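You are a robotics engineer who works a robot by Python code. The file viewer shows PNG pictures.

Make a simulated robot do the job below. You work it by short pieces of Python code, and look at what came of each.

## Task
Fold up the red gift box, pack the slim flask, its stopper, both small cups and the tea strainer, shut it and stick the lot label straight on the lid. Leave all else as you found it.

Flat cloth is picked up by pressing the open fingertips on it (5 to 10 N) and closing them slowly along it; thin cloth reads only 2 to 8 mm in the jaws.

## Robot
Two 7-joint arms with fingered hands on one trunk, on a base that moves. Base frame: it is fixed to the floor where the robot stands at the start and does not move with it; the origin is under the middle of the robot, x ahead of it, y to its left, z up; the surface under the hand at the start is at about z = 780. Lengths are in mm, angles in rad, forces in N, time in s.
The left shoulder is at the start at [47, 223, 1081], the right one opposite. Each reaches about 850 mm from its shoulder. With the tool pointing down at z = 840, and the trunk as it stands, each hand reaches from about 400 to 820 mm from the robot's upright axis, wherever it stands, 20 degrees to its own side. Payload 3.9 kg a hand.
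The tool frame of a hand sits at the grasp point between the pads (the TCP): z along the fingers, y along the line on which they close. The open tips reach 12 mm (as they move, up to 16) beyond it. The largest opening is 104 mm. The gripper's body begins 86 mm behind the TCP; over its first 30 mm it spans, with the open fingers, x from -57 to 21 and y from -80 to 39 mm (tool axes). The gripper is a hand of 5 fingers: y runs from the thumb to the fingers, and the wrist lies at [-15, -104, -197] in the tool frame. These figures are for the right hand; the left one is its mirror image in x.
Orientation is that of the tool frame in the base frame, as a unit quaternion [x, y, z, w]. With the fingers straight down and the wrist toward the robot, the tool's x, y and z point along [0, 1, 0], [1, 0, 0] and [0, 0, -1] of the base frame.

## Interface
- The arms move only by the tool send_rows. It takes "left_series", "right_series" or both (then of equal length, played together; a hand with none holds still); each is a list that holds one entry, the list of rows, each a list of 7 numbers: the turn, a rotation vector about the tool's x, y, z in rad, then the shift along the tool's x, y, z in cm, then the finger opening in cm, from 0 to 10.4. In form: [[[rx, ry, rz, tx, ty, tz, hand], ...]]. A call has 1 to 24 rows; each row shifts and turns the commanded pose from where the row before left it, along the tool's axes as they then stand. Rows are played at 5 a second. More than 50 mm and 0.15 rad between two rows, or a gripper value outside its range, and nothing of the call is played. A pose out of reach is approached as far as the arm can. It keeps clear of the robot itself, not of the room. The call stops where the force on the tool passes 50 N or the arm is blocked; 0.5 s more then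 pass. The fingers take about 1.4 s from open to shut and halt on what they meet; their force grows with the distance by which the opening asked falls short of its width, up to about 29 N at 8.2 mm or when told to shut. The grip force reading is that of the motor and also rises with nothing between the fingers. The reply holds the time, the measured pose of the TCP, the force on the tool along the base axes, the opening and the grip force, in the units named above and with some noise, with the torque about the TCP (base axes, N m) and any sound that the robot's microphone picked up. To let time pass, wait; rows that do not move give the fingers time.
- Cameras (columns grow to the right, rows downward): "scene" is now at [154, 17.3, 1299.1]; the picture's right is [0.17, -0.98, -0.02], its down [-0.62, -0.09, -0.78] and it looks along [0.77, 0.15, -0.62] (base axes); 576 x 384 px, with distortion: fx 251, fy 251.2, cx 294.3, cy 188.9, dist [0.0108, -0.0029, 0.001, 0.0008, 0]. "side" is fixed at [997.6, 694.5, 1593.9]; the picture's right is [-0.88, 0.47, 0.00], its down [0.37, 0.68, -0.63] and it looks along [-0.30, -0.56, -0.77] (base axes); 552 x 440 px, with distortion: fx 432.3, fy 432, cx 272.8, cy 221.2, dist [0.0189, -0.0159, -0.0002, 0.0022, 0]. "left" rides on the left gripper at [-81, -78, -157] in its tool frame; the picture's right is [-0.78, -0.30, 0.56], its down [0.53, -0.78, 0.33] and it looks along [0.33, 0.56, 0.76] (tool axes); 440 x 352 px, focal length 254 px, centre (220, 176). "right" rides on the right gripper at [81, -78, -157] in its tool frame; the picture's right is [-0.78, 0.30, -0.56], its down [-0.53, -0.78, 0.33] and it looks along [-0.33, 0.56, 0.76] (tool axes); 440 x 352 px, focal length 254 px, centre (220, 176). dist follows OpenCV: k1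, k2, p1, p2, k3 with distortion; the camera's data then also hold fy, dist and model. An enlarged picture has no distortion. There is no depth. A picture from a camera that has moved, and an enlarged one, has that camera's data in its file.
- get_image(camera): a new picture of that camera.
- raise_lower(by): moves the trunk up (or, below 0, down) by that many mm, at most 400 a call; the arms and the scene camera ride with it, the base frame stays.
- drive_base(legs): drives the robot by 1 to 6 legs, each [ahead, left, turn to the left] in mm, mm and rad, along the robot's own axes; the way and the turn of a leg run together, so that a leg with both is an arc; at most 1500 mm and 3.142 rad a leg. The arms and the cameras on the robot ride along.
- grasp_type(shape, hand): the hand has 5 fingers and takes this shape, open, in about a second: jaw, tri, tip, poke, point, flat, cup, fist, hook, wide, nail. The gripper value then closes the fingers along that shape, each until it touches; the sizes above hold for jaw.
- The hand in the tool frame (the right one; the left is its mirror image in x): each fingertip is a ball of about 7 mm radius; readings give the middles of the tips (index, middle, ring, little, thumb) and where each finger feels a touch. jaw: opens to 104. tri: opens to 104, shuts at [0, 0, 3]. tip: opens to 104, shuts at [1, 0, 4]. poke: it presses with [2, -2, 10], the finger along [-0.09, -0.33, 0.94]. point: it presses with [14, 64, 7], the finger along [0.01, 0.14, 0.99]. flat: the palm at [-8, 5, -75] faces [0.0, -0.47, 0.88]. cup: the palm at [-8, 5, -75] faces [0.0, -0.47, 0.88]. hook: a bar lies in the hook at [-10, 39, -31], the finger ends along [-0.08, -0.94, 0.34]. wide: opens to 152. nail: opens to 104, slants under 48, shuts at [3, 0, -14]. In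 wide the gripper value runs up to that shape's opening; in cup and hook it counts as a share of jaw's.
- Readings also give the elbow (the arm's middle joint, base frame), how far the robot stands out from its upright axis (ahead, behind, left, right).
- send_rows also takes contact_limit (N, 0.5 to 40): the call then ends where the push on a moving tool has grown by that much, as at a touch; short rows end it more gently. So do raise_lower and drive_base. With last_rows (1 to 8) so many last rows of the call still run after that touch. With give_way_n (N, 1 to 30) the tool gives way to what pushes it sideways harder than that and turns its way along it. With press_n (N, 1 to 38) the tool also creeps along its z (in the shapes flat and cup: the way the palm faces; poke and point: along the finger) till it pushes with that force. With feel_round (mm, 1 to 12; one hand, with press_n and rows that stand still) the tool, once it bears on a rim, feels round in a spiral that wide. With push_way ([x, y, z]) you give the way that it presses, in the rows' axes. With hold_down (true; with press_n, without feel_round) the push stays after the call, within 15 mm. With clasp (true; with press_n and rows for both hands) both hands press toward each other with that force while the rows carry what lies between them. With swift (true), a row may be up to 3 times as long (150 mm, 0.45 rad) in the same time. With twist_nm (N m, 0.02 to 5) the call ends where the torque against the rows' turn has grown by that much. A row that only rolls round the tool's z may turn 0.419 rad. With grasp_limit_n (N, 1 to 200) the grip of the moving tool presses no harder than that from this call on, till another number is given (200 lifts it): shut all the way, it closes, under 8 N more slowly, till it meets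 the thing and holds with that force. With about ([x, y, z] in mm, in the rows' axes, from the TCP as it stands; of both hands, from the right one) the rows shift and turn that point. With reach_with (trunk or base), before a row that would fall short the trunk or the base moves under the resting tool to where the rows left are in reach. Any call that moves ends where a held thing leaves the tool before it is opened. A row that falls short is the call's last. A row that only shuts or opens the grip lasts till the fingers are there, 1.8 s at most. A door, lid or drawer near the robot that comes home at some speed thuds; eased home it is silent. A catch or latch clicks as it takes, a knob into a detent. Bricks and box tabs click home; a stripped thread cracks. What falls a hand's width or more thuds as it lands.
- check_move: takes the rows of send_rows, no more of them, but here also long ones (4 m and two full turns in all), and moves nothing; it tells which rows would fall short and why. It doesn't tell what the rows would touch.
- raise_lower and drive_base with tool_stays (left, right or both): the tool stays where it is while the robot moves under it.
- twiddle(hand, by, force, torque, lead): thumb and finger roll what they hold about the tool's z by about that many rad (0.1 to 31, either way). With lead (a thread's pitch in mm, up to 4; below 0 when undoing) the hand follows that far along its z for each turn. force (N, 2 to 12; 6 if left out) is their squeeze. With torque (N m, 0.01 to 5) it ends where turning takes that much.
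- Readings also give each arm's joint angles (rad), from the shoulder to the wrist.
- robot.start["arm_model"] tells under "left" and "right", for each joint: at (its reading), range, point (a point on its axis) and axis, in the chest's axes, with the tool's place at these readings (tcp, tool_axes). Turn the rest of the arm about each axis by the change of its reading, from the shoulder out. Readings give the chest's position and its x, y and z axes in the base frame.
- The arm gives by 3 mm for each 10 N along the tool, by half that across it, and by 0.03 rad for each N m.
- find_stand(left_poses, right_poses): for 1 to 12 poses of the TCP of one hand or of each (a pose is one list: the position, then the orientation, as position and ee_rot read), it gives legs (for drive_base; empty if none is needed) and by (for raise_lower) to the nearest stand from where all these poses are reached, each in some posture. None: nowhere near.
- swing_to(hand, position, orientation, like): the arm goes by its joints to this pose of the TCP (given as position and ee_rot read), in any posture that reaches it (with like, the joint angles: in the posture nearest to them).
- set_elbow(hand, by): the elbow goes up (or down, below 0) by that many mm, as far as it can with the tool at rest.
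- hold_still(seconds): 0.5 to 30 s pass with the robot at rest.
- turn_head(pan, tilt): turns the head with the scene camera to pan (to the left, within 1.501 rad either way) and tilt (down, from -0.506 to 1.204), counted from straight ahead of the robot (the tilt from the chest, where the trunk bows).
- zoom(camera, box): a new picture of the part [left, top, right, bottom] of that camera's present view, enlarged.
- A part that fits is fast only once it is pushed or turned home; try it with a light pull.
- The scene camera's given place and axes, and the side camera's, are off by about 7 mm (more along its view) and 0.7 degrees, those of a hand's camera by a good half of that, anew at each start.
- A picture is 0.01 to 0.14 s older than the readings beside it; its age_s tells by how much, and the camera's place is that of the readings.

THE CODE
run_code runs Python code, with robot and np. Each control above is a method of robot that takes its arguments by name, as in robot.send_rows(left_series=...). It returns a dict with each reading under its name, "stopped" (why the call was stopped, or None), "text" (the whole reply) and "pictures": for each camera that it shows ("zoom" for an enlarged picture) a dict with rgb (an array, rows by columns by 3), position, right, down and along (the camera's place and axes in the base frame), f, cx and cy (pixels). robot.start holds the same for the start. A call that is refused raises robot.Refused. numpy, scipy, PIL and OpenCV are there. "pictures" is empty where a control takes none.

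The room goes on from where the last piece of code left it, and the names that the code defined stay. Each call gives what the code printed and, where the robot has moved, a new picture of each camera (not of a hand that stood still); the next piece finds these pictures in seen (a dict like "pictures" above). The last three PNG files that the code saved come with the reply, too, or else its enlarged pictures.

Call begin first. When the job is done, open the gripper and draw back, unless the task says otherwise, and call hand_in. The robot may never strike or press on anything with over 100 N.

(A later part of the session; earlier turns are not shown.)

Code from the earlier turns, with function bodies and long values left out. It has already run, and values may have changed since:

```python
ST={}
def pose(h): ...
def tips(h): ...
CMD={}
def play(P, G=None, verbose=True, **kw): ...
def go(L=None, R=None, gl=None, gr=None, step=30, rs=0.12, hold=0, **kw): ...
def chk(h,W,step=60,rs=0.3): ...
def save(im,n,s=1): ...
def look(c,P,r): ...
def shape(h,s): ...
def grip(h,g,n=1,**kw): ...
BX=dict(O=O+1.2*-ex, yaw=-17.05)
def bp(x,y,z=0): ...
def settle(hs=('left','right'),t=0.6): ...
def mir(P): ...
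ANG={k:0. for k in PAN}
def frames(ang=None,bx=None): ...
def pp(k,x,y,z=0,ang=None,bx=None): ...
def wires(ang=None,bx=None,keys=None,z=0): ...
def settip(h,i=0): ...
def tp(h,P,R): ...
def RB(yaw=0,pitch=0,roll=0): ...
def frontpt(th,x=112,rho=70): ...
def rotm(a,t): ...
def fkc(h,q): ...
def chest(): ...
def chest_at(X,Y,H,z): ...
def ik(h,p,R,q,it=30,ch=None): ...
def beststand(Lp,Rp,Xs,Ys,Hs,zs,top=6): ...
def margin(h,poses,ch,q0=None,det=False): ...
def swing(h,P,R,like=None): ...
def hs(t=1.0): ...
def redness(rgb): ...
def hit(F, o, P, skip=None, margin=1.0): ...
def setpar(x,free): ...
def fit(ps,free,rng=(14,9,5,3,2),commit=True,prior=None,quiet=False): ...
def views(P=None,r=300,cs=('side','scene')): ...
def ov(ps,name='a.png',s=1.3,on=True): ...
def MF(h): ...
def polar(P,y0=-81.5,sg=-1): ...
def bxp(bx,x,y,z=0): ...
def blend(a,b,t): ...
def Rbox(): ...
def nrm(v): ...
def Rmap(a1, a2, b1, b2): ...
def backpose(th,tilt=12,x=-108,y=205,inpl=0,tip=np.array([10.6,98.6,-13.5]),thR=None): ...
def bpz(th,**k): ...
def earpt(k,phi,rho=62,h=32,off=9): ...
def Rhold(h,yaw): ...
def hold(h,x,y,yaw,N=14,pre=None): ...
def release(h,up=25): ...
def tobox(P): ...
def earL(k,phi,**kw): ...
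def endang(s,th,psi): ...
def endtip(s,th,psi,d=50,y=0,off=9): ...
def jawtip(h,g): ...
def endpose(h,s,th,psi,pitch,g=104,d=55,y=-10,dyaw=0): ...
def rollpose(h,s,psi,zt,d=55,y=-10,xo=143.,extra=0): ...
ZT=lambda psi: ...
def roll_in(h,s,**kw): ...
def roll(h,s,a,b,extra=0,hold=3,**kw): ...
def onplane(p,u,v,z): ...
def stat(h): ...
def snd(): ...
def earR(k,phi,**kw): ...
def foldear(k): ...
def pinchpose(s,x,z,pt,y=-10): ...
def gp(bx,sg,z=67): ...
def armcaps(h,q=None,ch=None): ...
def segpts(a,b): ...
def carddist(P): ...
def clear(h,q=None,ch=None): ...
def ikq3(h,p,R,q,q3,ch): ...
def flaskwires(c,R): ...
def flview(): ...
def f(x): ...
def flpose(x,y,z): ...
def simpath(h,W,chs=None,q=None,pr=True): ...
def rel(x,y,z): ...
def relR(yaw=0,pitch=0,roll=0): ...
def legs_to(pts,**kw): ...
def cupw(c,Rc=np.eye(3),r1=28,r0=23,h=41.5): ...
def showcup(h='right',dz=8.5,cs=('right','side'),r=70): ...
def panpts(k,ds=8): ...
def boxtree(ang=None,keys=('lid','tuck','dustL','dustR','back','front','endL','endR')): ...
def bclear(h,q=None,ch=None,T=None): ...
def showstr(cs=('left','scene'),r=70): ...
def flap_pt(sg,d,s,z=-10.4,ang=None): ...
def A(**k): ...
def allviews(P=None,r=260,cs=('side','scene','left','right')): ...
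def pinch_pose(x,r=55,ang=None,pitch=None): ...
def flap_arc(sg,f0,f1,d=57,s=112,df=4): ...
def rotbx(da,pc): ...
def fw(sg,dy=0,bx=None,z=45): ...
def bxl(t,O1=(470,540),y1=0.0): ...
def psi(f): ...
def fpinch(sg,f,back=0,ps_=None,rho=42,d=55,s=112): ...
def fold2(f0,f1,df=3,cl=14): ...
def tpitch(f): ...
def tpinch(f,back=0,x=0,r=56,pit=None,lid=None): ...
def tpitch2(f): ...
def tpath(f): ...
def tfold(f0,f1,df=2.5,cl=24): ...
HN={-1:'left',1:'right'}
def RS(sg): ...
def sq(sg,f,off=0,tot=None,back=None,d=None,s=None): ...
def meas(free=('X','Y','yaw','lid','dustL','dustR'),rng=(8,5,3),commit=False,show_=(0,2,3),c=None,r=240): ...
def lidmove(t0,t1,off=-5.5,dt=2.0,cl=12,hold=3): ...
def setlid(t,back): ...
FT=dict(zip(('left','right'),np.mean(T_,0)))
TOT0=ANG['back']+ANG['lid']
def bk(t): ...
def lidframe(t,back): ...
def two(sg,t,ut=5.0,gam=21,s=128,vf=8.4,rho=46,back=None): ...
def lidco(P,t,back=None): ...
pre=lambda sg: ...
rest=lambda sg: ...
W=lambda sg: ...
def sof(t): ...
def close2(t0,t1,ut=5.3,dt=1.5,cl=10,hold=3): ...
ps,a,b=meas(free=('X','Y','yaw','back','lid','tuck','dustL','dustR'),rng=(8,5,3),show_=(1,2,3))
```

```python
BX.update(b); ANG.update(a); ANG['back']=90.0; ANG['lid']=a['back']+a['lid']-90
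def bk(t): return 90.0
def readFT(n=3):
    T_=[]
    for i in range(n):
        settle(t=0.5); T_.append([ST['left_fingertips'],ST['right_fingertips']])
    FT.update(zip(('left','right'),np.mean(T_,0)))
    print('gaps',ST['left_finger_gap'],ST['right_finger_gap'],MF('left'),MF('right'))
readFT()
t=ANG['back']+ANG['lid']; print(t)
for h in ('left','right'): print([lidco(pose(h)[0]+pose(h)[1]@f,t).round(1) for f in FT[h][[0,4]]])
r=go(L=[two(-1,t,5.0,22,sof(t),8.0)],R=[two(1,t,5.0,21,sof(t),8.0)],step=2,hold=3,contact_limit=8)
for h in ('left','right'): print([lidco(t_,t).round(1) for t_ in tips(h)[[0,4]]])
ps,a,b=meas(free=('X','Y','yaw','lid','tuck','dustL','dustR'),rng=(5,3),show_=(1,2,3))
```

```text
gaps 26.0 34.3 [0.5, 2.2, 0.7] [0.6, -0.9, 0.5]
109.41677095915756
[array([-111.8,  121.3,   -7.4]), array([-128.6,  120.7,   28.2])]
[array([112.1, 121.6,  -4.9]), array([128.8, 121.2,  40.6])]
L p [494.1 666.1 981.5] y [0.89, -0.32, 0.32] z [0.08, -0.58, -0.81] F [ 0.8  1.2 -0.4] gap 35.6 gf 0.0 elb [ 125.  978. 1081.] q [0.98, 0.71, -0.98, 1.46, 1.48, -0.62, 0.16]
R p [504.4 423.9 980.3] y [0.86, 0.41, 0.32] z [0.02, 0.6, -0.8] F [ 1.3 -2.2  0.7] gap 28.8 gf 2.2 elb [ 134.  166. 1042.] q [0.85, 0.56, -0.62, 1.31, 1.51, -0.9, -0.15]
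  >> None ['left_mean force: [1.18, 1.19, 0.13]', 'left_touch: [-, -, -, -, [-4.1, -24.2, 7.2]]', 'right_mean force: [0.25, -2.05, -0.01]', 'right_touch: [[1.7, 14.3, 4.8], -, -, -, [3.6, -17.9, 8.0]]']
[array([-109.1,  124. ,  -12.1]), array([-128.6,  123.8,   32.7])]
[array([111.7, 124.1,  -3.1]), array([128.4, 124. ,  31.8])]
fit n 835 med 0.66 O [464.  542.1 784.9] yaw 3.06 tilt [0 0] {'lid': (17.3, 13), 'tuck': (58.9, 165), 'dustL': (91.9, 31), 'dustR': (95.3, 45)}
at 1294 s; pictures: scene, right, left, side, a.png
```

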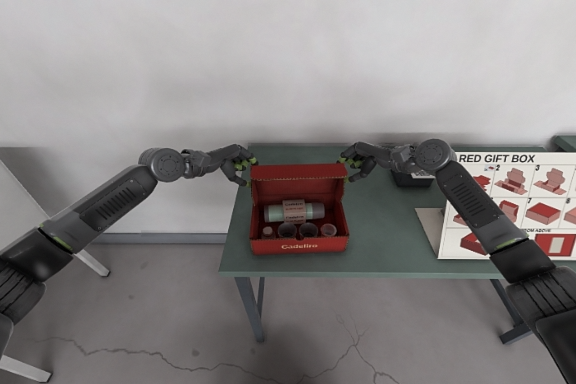

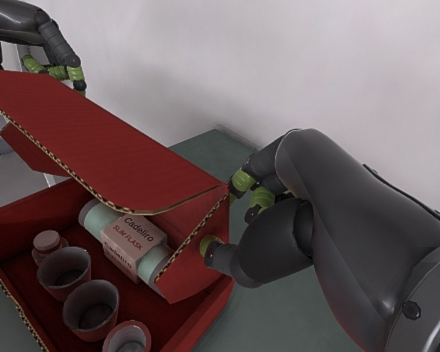

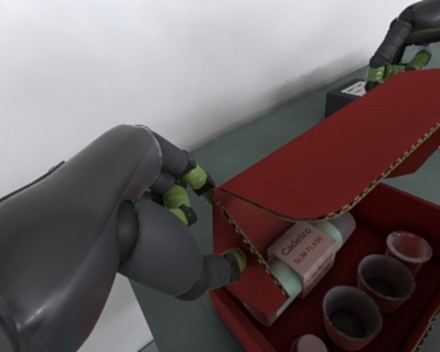

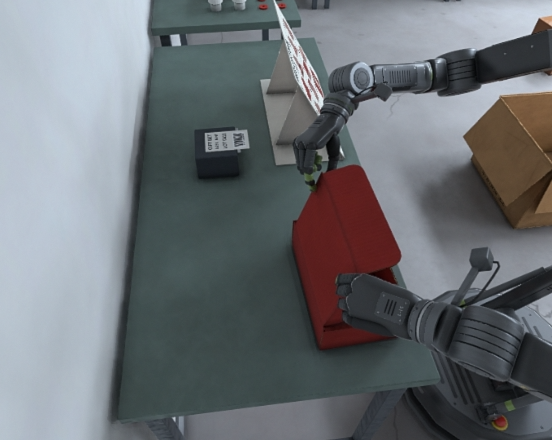

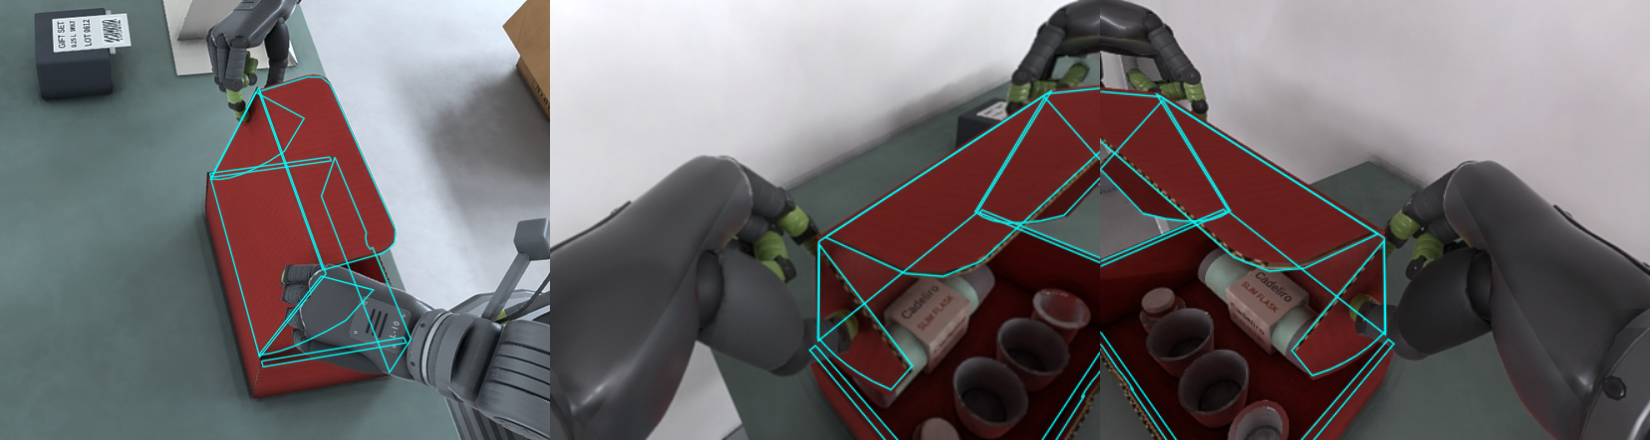

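```python
BX.update(b); ANG.update(a); settle()
FT['left']=FT['left'].copy(); FT['right']=FT['right'].copy()
for h in FT: FT[h][0]=[0,22.8,4.0]; FT[h][4]=[0,-22.8,3.0]
t0=ANG['back']+ANG['lid']; print(t0)
for h in ('left','right'): print([lidco(pose(h)[0]+pose(h)[1]@f,t0).round(1) for f in FT[h][[0,4]]])
def sof(t): return np.interp(t,[107,130,150],[119,106,100])
def close2(t0,t1,ut=5.0,dt=1.5,cl=10,hold=3):
    ts=list(np.linspace(t0,t1,max(1,int(abs(t1-t0)/dt+.5))+1)[1:])+[t1]*hold
    r=play({HN[sg]:[two(sg,t,ut,22,sof(t),8.4) for t in ts] for sg in (-1,1)},contact_limit=cl)
    print(clear('right')); snd()
    setlid(t1,90)
    return r
r=close2(t0-1,128)
ps,a,b=meas(free=('X','Y','yaw','lid','tuck','dustL','dustR'),rng=(12,8,5,3),show_=(1,2,3),c=bp(0,0,120))
```

```text
107.34002582796344
[array([-111.9,  122.2,  -12.4]), array([-129.2,  121. ,   29.8])]
[array([109.5, 122.1,  -9.4]), array([126.6, 121.1,  32.9])]
L p [461.9 661.8 943.6] y [0.75, -0.34, 0.57] z [0.32, -0.57, -0.76] F [1.  2.5 3.2] gap 32.8 gf 0.0 elb [  81.  998. 1051.] q [0.77, 0.8, -1.0, 1.64, 1.31, -0.24, 0.05]
R p [473.8 421.3 943.5] y [0.72, 0.41, 0.56] z [0.26, 0.59, -0.76] F [-0.7 -1.3 -0.1] gap 36.1 gf 0.1 elb [ 74. 152. 994.] q [0.57, 0.6, -0.51, 1.5, 1.57, -0.65, -0.5]
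  >> None ['left_mean force: [1.44, 1.66, 2.62]', 'left_touch: [[-1.7, 19.2, 5.0], -, -, -, [-4.7, -22.3, 7.5]]', 'right_mean force: [-0.83, -1.52, 0.54]', 'right_touch: [-, -, -, -, [3.6, -22.1, 7.1]]']
{'upper': 300, 'fore': 119, 'wrist': 88, 'hand': 120, 'cam': 187}
fit n 796 med 0.8 O [463.9 542.  784.9] yaw 3.0 tilt [0 0] {'lid': (36.4, 20), 'tuck': (58.4, 165), 'dustL': (89.4, 28), 'dustR': (91.8, 32)}
at 1299 s; pictures: scene, right, left, side, a.png
```

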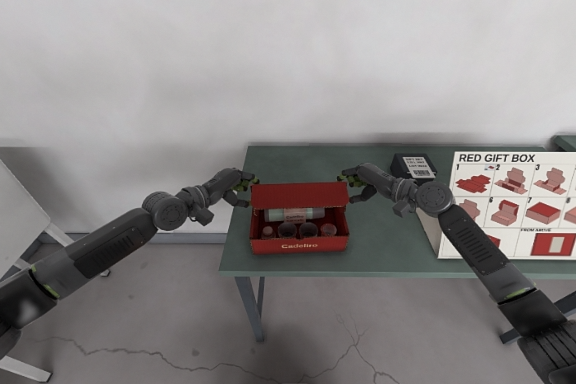

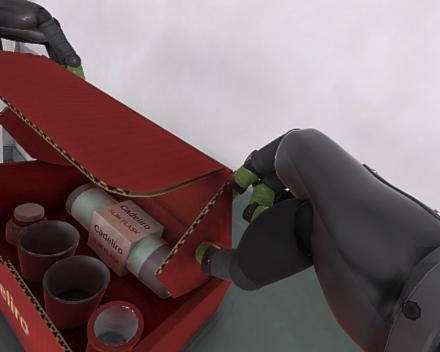

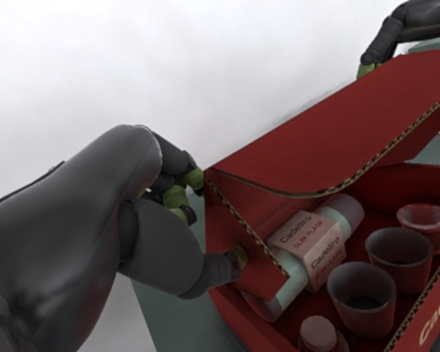

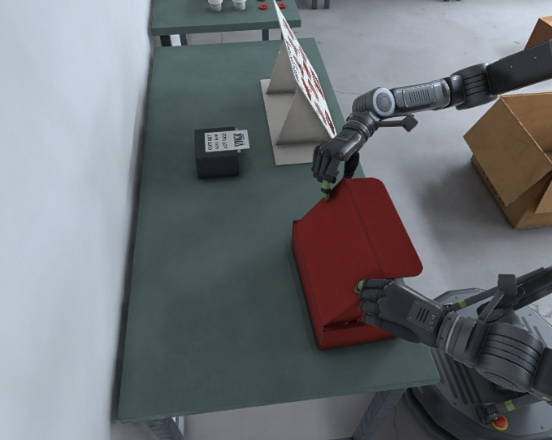

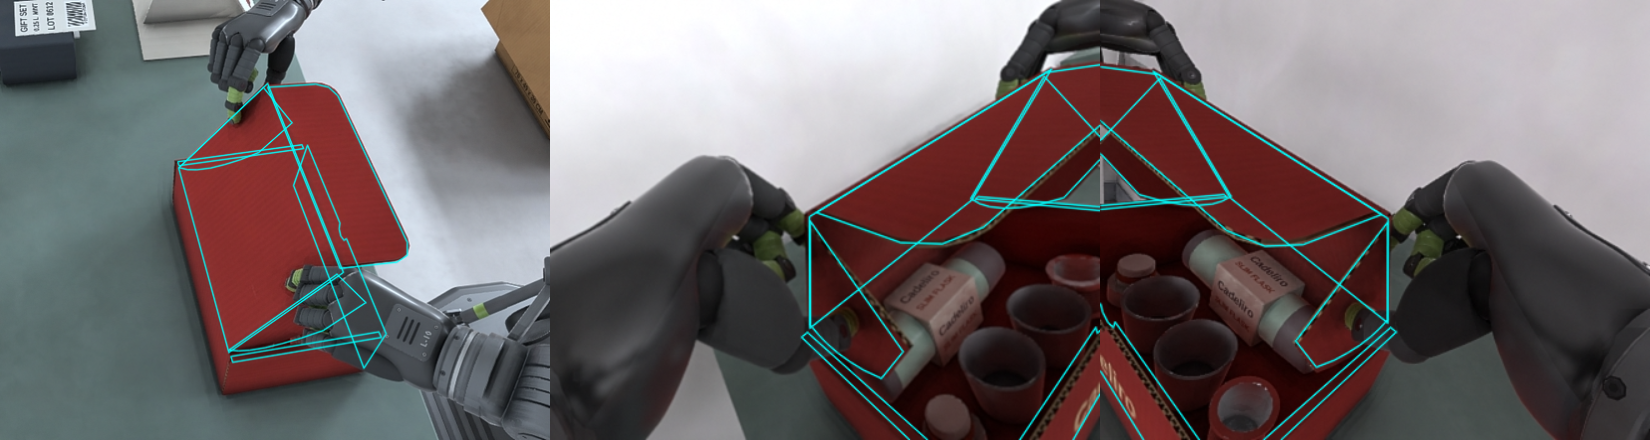

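```python
BX.update(b); ANG.update(a); settle()
t0=126.5
for h in ('left','right'): print([lidco(pose(h)[0]+pose(h)[1]@f,t0).round(1) for f in FT[h][[0,4]]])
r=go(L=[two(-1,t0,3.3,22,106,8.4)],R=[two(1,t0,4.0,22,106,8.0)],step=1.5,hold=3,contact_limit=8)
for h in ('left','right'): print([lidco(pose(h)[0]+pose(h)[1]@f,t0).round(1) for f in FT[h][[0,4]]])
pa=look('left',flap_pt(-1,45,35,0),70); pb=look('right',flap_pt(1,45,35,0),70); pc_=look('scene',bp(0,30,90),170)
```

```text
[array([-108.6,  106.6,   -4.9]), array([-126.3,  106.3,   37.1])]
[array([110.4, 106.7,  -4.5]), array([128. , 106.7,  37.6])]
L p [464.6 663.  945.7] y [0.76, -0.34, 0.55] z [0.3, -0.57, -0.77] F [2.6 0.4 1.9] gap 35.3 gf 0.1 elb [  87.  997. 1053.] q [0.79, 0.79, -1.0, 1.62, 1.34, -0.27, 0.04]
R p [478.4 424.5 944.1] y [0.72, 0.41, 0.55] z [0.25, 0.6, -0.76] F [-0.  -1.   0.4] gap 34.5 gf 0.0 elb [ 78. 154. 996.] q [0.59, 0.59, -0.52, 1.48, 1.55, -0.66, -0.48]
  >> None ['left_mean force: [1.27, 0.61, 1.59]', 'left_touch: [[-2.8, 18.2, 4.6], -, -, -, [-4.5, -22.5, 7.4]]', 'right_mean force: [-0.97, -1.15, 0.05]', 'right_touch: [-, -, -, -, [4.2, -21.9, 5.6]]']
[array([-109.8,  106.1,   -8.4]), array([-127.6,  106.8,   33.6])]
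[array([107.3, 104.1,  -8.5]), array([124.9, 104.8,  33.5])]
at 1302 s; pictures: scene, right, left, side, 1509_zoom.png, 1511_zoom.png, 1513_zoom.png
```

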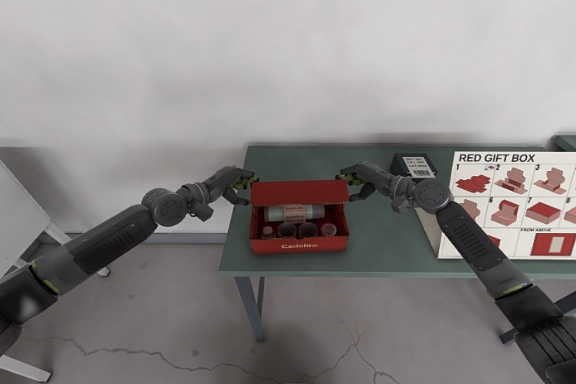

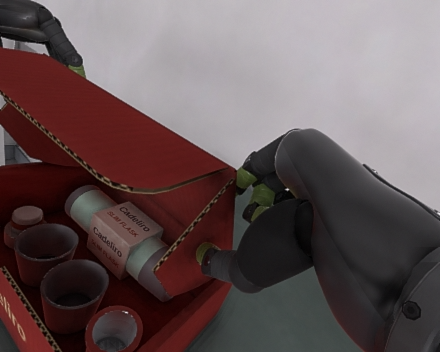

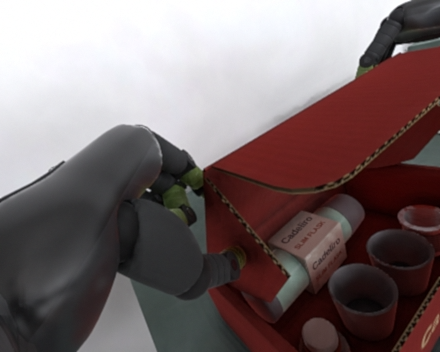

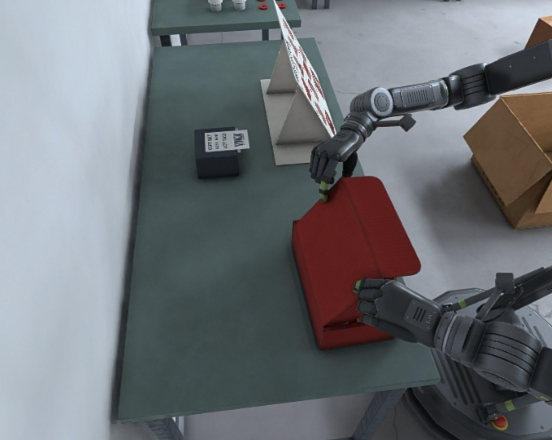

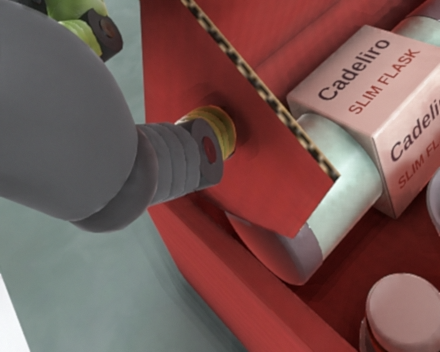

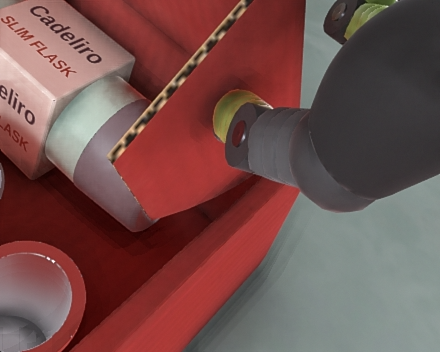

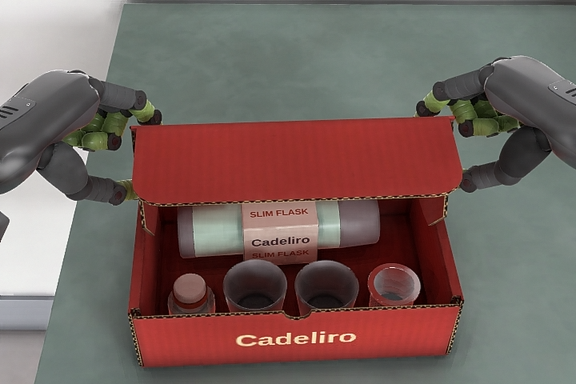

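```python
settle()
ts=list(np.linspace(126.5,147,15)[1:])+[147]*3
r=play({'left':[two(-1,t,3.5,22,sof(t),8.4) for t in ts],'right':[two(1,t,5.0,22,sof(t),7.0) for t in ts]},contact_limit=6); snd()
setlid(145,90)
ps,a,b=meas(free=('X','Y','yaw','lid','tuck','front'),rng=(12,8,5,3),show_=(0,1,3),c=bp(0,0,100),r=220)
pa=look('left',flap_pt(-1,55,85,0),80); pb=look('right',flap_pt(1,55,85,0),80)
save(np.hstack([pa['rgb'],pb['rgb']]),'b.png',1.3)
```

```text
L p [445.6 658.  910.4] y [0.53, -0.35, 0.78] z [0.55, -0.56, -0.62] F [-1.4  2.2  0.5] gap 32.0 gf 0.0 elb [  69. 1001. 1046.] q [0.74, 0.82, -1.22, 1.6, 1.18, 0.25, -0.07]
R p [456.3 420.1 910.7] y [0.48, 0.4, 0.78] z [0.49, 0.61, -0.62] F [ 0.7 -1.9  1.8] gap 31.4 gf 0.0 elb [ 23. 197. 938.] q [0.32, 0.42, -0.25, 1.46, 1.86, -0.64, -1.26]
  >> None ['left_mean force: [0.04, 2.12, 0.85]', 'left_touch: [[-1.8, 17.7, 4.1], -, -, -, [-4.6, -21.6, 7.3]]', 'right_mean force: [-0.14, -1.69, 1.53]', 'right_touch: [[2.4, 18.5, 6.1], -, -, -, [5.7, -22.8, 7.3]]']
fit n 751 med 0.87 O [463.7 542.1 784.9] yaw 3.03 tilt [0 0] {'lid': (55.0, 47), 'tuck': (58.5, 123), 'front': (81.3, 56)}
at 1306 s; pictures: scene, right, left, side, a.png, b.png
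```

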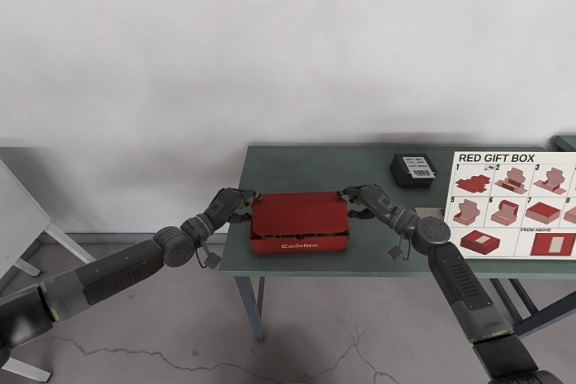

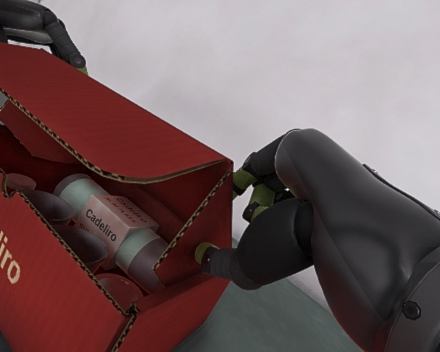

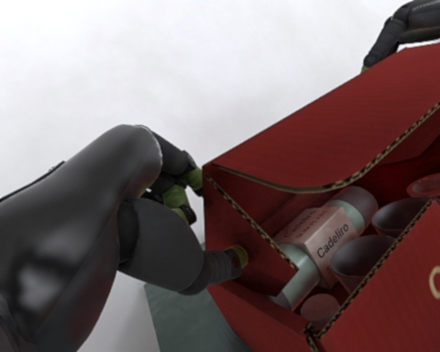

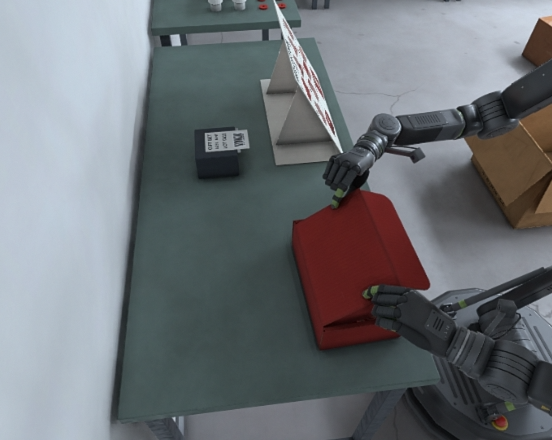

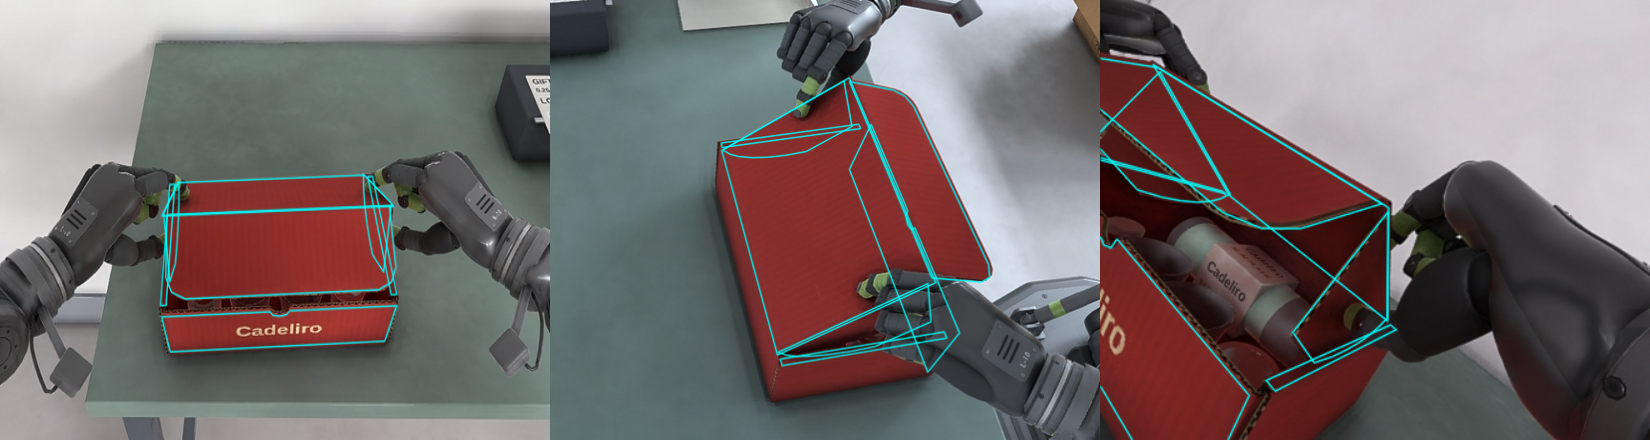

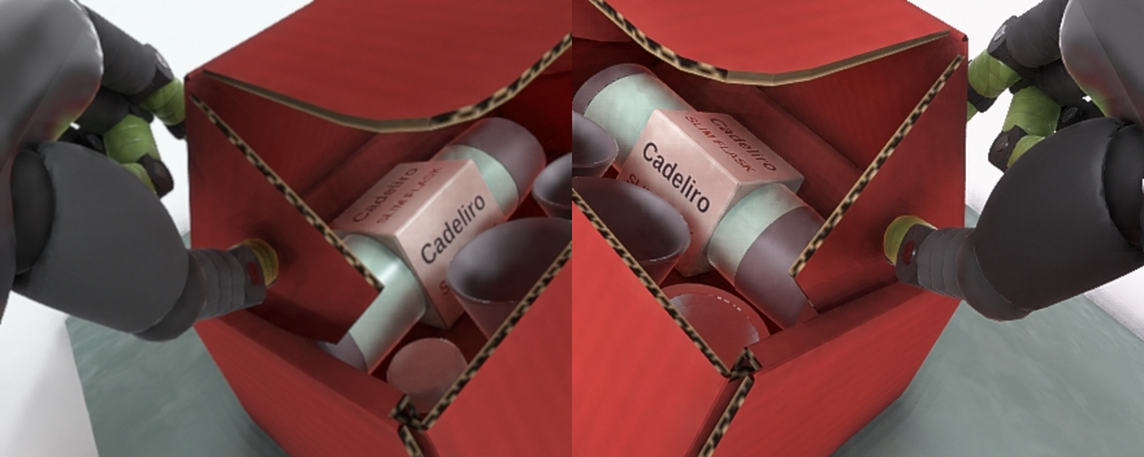

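```python
a['front']=84; BX.update(b); ANG.update(a); readFT()
t0=145.0
def twoI(sg,t,ui,gam,s,vf=8.4,rho=39):
    h=HN[sg]; Rl,o=lidframe(t,90); Ru,_=lidframe(90,90); R=Rl@Ru.T@RB(sg*gam,0,sg*rho)
    return (o+Rl@np.array([sg*(123+ui),s,-vf])-R@FT[h][0],R)
cur={}
for h in ('left','right'):
    cur[h]=lidco(pose(h)[0]+pose(h)[1]@FT[h][0],147); print(cur[h].round(1),lidco(pose(h)[0]+pose(h)[1]@FT[h][4],147).round(1))
L_=[twoI(-1,147,-cur['left'][0]-123-k*4,22+k*16,cur['left'][1],-cur['left'][2]) for k in np.linspace(0,1,7)[1:]]
R_=[twoI(1,147,cur['right'][0]-123,22+k*16,cur['right'][1],-cur['right'][2]) for k in np.linspace(0,1,7)[1:]]
r=play({'left':L_+L_[-1:]*3,'right':R_+R_[-1:]*3}); print(clear('right'))
if 'left_touch' in r['text']:
    Rl,o=lidframe(147,90); P,R=CMD['right']
    r=go(R=[(P+Rl@[8,0,-14],R),(P+Rl@[25,10,-70],R)],step=7,hold=2); print(clear('right'))
ps,a,b=meas(free=('X','Y','yaw','lid','tuck'),rng=(10,6,3),show_=(0,1,2),c=bp(0,0,100),r=220)
```

```text
gaps 34.5 35.3 [-0.5, 1.0, -0.3] [1.2, -1.1, 2.1]
[-104.6   99.9   -8.8] [-124.2  101.2   36.5]
[109.4 101.7  -6.7] [128.6 101.9  37.3]
L p [448.9 660.7 914.9] y [0.47, -0.59, 0.66] z [0.47, -0.47, -0.75] F [-0.6 -1.   0.1] gap 33.9 gf 0.1 elb [ 109. 1010. 1111.] q [1.09, 0.87, -1.58, 1.61, 0.99, 0.17, 0.17]
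R p [460.6 417.4 915. ] y [0.4, 0.63, 0.66] z [0.41, 0.52, -0.75] F [ 1.1 -0.2  0.6] gap 32.5 gf 0.0 elb [ 55. 166. 972.] q [0.47, 0.54, -0.4, 1.45, 1.75, -0.74, -1.18]
  >> None ['left_mean force: [0.12, -0.12, -0.14]', 'right_mean force: [0.99, -0.28, 1.19]', 'right_touch: [[3.3, 18.9, 6.1], -, -, -, -]']
{'upper': 305, 'fore': 105, 'wrist': 78, 'hand': 107, 'cam': 172}
fit n 885 med 0.89 O [463.  542.  784.9] yaw 2.95 tilt [0 0] {'lid': (54.3, 55), 'tuck': (59.0, 128)}
at 1310 s; pictures: scene, right, left, side, a.png
```

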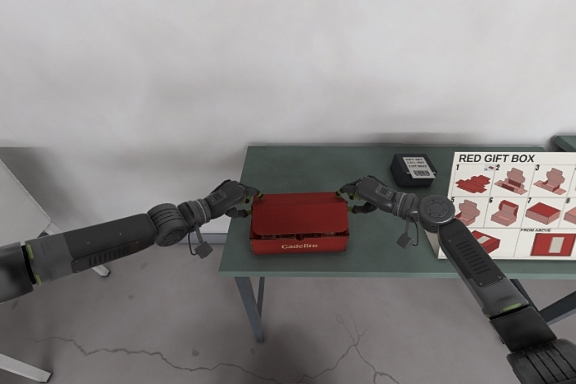

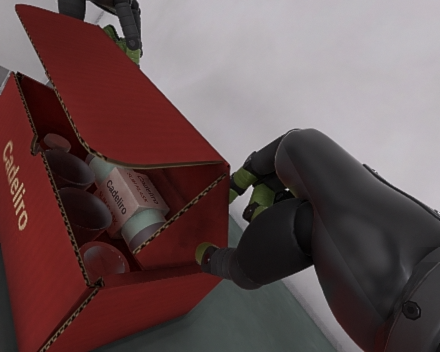

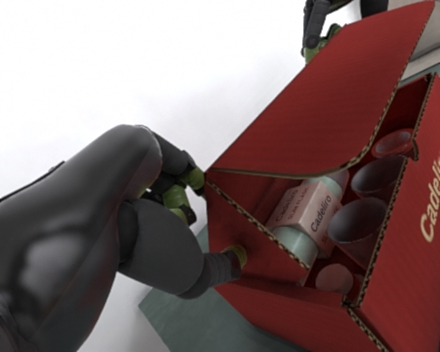

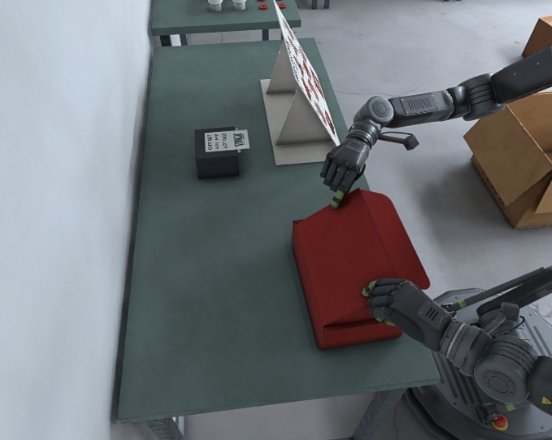

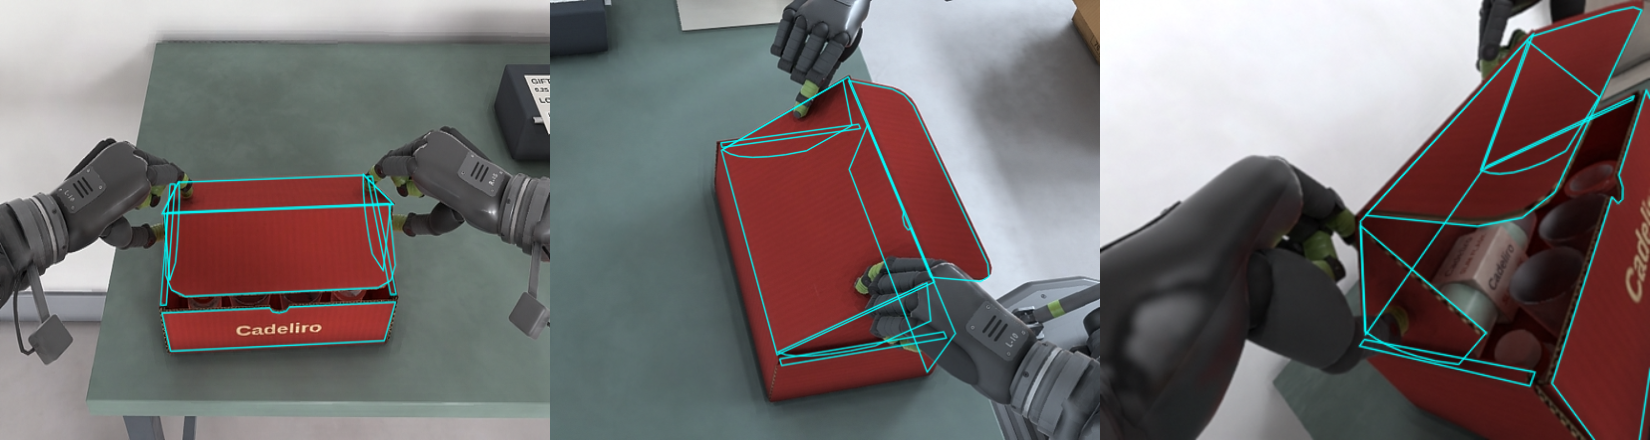

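```python
BX.update(b); settle()
Rl,o=lidframe(146,90); P,R=CMD['left']
r=go(L=[(P+Rl@[0,0,6.5],R)],step=1.5,hold=3)
if 'left_touch' in r['text']:
    P,R=CMD['right']
    r=go(R=[(P+Rl@[8,0,-14],R),(P+Rl@[25,10,-70],R)],step=6,hold=3); print(clear('right'))
setlid(147,90)
ps,a,b=meas(free=('X','Y','yaw','lid','tuck'),rng=(10,6,3),show_=(0,1,2),c=bp(0,0,100),r=220)
```

```text
L p [445.2 662.9 909.8] y [0.47, -0.59, 0.66] z [0.47, -0.47, -0.75] F [ 0.8 -0.4  2.6] gap 33.9 gf 0.1 elb [ 106. 1013. 1109.] q [1.07, 0.87, -1.57, 1.6, 0.98, 0.18, 0.16]
  >> None ['left_mean force: [0.7, -0.56, 2.13]', 'left_touch: [[-2.6, 20.5, 6.5], -, -, -, -]', 'right_mean force: [-0.23, 0.11, 0.11]']
R p [492.5 392.  978.2] y [0.4, 0.63, 0.66] z [0.41, 0.52, -0.75] F [-0.9  0.2 -0.5] gap 33.5 gf 0.0 elb [ 85. 157. 998.] q [0.62, 0.57, -0.39, 1.4, 1.74, -0.83, -1.08]
  >> None ['left_mean force: [0.75, -0.14, 1.37]', 'left_touch: [[-2.6, 19.2, 6.1], -, -, -, -]', 'right_mean force: [0.2, -0.07, 0.23]']
{'upper': 291, 'fore': 94, 'wrist': 66, 'hand': 95, 'cam': 158}
fit n 807 med 0.91 O [463.3 542.  784.9] yaw 3.08 tilt [0 0] {'lid': (58.6, 42), 'tuck': (57.8, 96)}
at 1316 s; pictures: scene, right, left, side, a.png
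```

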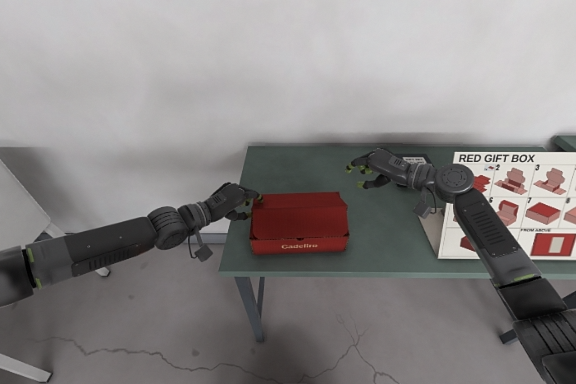

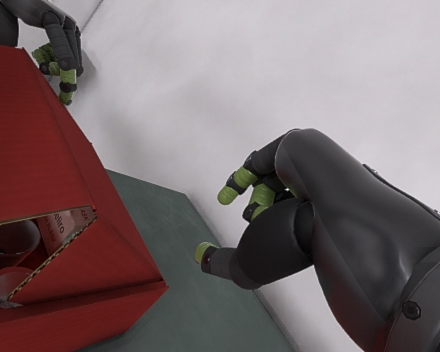

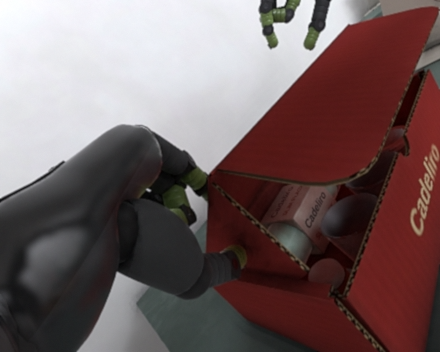

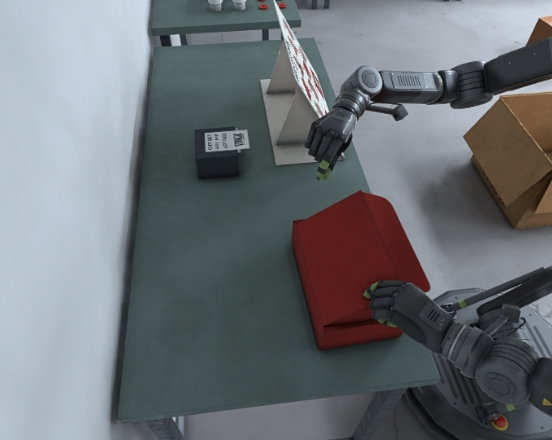

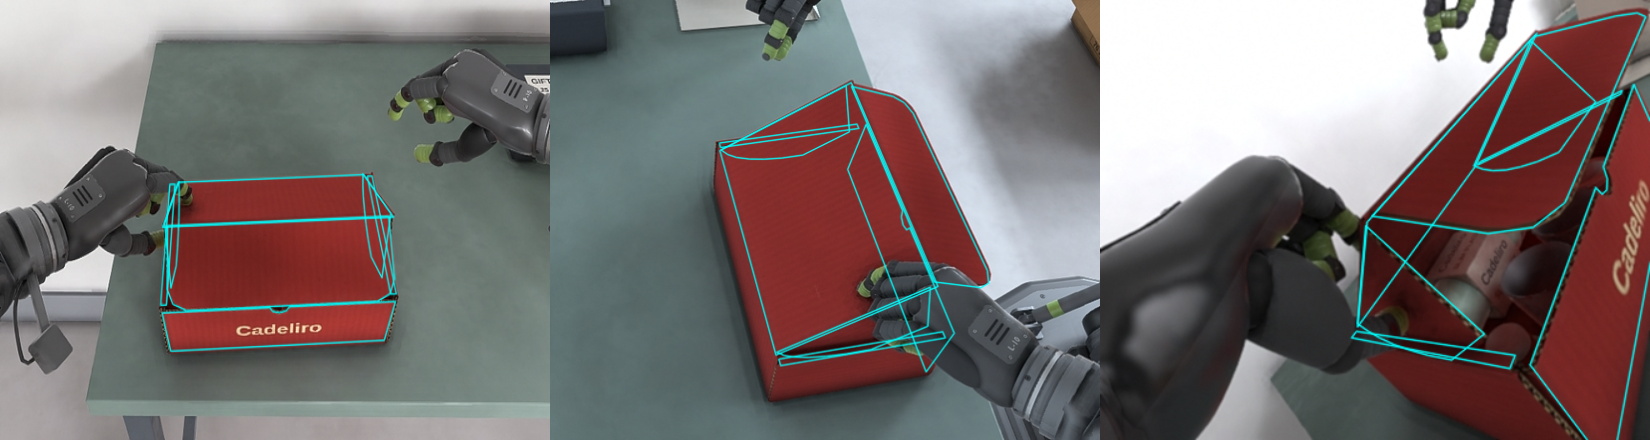

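```python
BX.update(b); ANG.update(a); setlid(147.5,90); ANG['tuck']=58.5; settle()
P,R=CMD['right']
r=go(R=[(np.array([470,420,1030.]),RB(15,15,20)),(bp(0,-50,260),RB(0,8,0))],step=20)
shape('right','tri'); r=grip('right',45,n=6)
T_=[]
for i in range(3): settle(['right'],0.5); T_.append(ST['right_fingertips'])
FR=np.mean(T_,0); print(FR)
FI=(FR[0]+FR[1])/2; FTH=FR[4].copy(); FI[0]=FTH[0]=0
def strad(t,f,x0=-55,r=42,off=8.2,offf=8.2,up=0):
    Rl,o=lidframe(t,90); f_=np.radians(f)
    th=np.array([159+r*np.cos(f_)+off*np.sin(f_), r*np.sin(f_)-off*np.cos(f_)]); d=FI-FTH; L=np.hypot(d[1],d[2])
    fi=np.array([th[0]-np.sqrt(L*L-(th[1]+offf)**2),-offf])
    TH=o+Rl@np.r_[x0,th]; F_=o+Rl@np.r_[x0,fi]; v=Rbox().T@(F_-TH) if False else tobox(F_)-tobox(TH)
    pit=np.degrees(np.arctan2(v[2],v[1])+np.arctan2(d[2],d[1])); R=RB(0,pit,0)
    return (TH-R@FTH+[0,0,up],R)
for t,f in ((147.5,55),(147.5,80),(147.5,102),(160,102)):
    P,R=strad(t,f); print(t,f,tobox(P).round(),[lidco(P+R@x,t).round(1) for x in (FI,FTH)])
W=[strad(147.5,56,up=30),strad(147.5,56),strad(147.5,102),strad(160,102)]
r=chk('right',W)
r=go(R=[strad(147.5,56,up=25)],step=15,hold=2); settle(['right'])
print([lidco(pose('right')[0]+pose('right')[1]@x,147.5).round(1) for x in (FI,FTH)])
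ps,a,b=meas(free=('X','Y','yaw','lid','tuck'),rng=(6,3),show_=(1,2,3),c=bp(0,0,120),r=220)
```

```text
R p [ 413.2  540.8 1045.8] y [0.99, 0.06, 0.15] z [0.15, 0.01, -0.99] F [-0.6 -0.4  0.4] gap 33.3 gf 0.1 elb [ 200.  268. 1074.] q [1.08, 0.24, -0.94, 1.84, 0.39, -1.76, 0.98]
  >> None ['left_touch: [[-3.0, 20.4, 4.8], -, -, -, -]']
R p [ 414.2  540.9 1045. ] y [0.99, 0.06, 0.15] z [0.15, 0.01, -0.99] F [-0.7  0.7 -0.1] gap 45.8 gf 0.1 elb [ 198.  268. 1071.] q [1.08, 0.24, -0.94, 1.84, 0.39, -1.76, 0.97]
  >> None ['left_mean force: [0.31, -0.18, 0.81]', 'left_touch: [[-3.1, 18.6, 6.0], -, -, -, -]', 'right_mean force: [0.01, -0.23, 0.07]']
[[  8.3  30.4   3.9]
 [ -8.9  29.7   3.1]
 [-24.2  -7.4 -55.8]
 [-36.9  -7.6 -62.6]
 [  0.  -30.6   3.5]]
147.5 55 [-55. -64. 164.] [array([-55. , 142.5,  -8.2]), array([-55. , 189.8,  29.7])]
147.5 80 [-55. -59. 154.] [array([-55. , 137.5,  -8.2]), array([-55. , 174.4,  39.9])]
147.5 102 [-55. -49. 145.] [array([-55. , 125.4,  -8.2]), array([-55. , 158.3,  42.8])]
160 102 [-55. -60. 115.] [array([-55. , 125.4,  -8.2]), array([-55. , 158.3,  42.8])]
right every row is in reach
right fingertips at the last pose, as now bent (base frame): [[614.0, 406.0, 915.0], [609.0, 390.0, 915.0], [543.0, 396.0, 940.0], [534.0, 386.0, 945.0], [565.0, 414.0, 879.0]]
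R p [393.9 589.8 972.4] y [0.99, 0.05, 0.11] z [0.11, 0.01, -0.99] F [-0.8  1.1  0.1] gap 45.8 gf 0.0 elb [ 194.  295. 1048.] q [1.01, 0.16, -1.11, 1.76, 0.3, -1.69, 1.11]
  >> None ['left_mean force: [0.45, -0.61, 0.62]', 'left_touch: [[-3.3, 18.7, 6.1], -, -, -, -]', 'right_mean force: [0.02, 0.17, -0.19]']
[array([-51.6, 157.6, -27.6]), array([-51.5, 204.5,  10.7])]
fit n 721 med 0.93 O [463.6 543.2 784.9] yaw 3.07 tilt [0 0] {'lid': (58.4, 57), 'tuck': (57.7, 99)}
at 1328 s; pictures: scene, right, side, a.png
```

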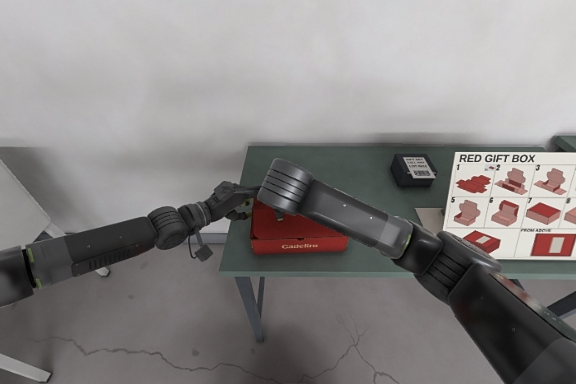

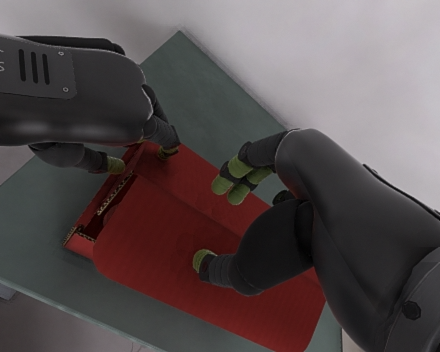

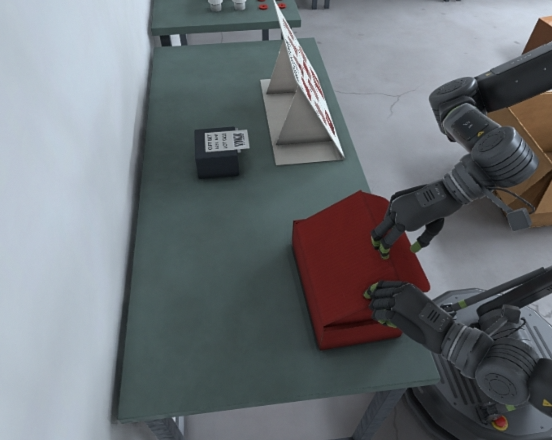

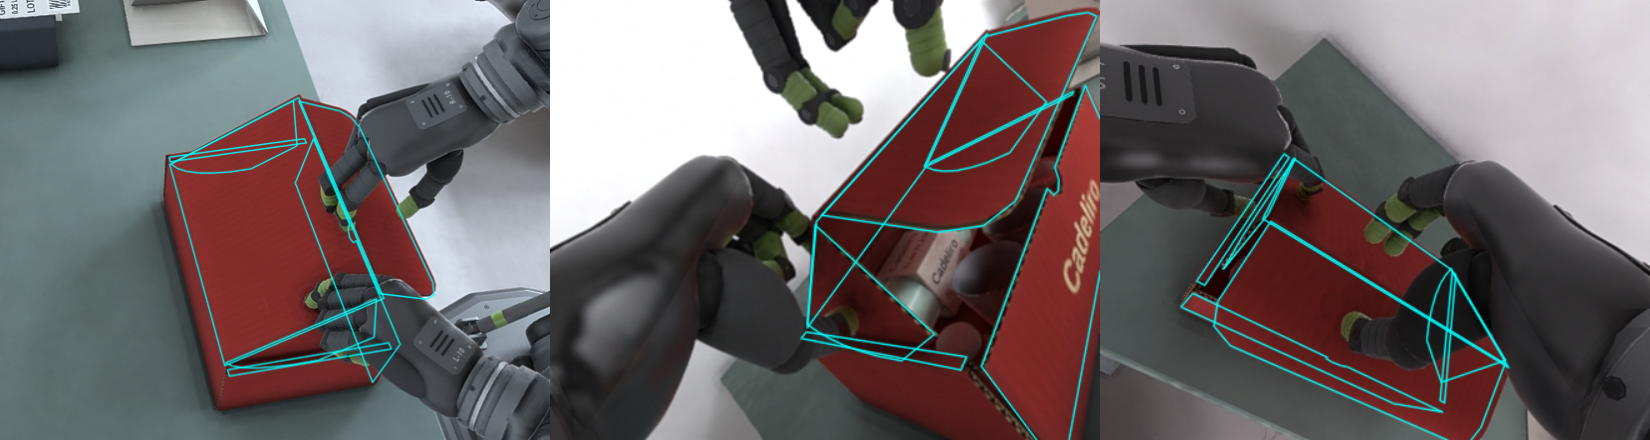

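```python
r=go(R=[strad(148.3,54)],step=3,hold=3,contact_limit=4)
print([lidco(pose('right')[0]+pose('right')[1]@x,148.3).round(1) for x in (FI,FTH)])
Rl,o=lidframe(148,90); P,R=CMD['left']
r=go(L=[(P+Rl@[-3,0,-12],R)],step=3,hold=3)
setlid(148,90)
ps,a,b=meas(free=('X','Y','yaw','lid','tuck'),rng=(6,3),show_=(1,2,3),c=bp(0,0,120),r=220)
```

```text
R p [395.4 596.4 947.8] y [0.99, 0.05, 0.11] z [0.11, 0.01, -0.99] F [ 0.2 -0.  -0.2] gap 45.8 gf 0.0 elb [ 186.  296. 1043.] q [0.99, 0.16, -1.15, 1.72, 0.28, -1.63, 1.13]
  >> None ['left_mean force: [0.74, -0.02, 0.81]', 'left_touch: [[-2.6, 19.5, 6.0], -, -, -, -]', 'right_mean force: [-0.3, 0.15, 0.15]']
[array([-58. , 142.2,  -9.2]), array([-57.9, 190.2,  27.9])]
L p [450.8 666.5 920.1] y [0.47, -0.59, 0.66] z [0.47, -0.47, -0.75] F [0.1 0.  0.4] gap 34.8 gf 0.0 elb [ 110. 1014. 1118.] q [1.12, 0.88, -1.61, 1.6, 0.97, 0.18, 0.2]
  >> None ['left_mean force: [0.24, -0.18, 0.31]', 'right_mean force: [0.16, 0.09, 0.7]', 'right_touch: [-, [-5.6, 28.8, 12.5], -, -, -]']
fit n 676 med 0.83 O [463.3 542.8 784.9] yaw 3.21 tilt [0 0] {'lid': (57.9, 60), 'tuck': (57.7, 81)}
at 1332 s; pictures: scene, right, left, side, a.png
```

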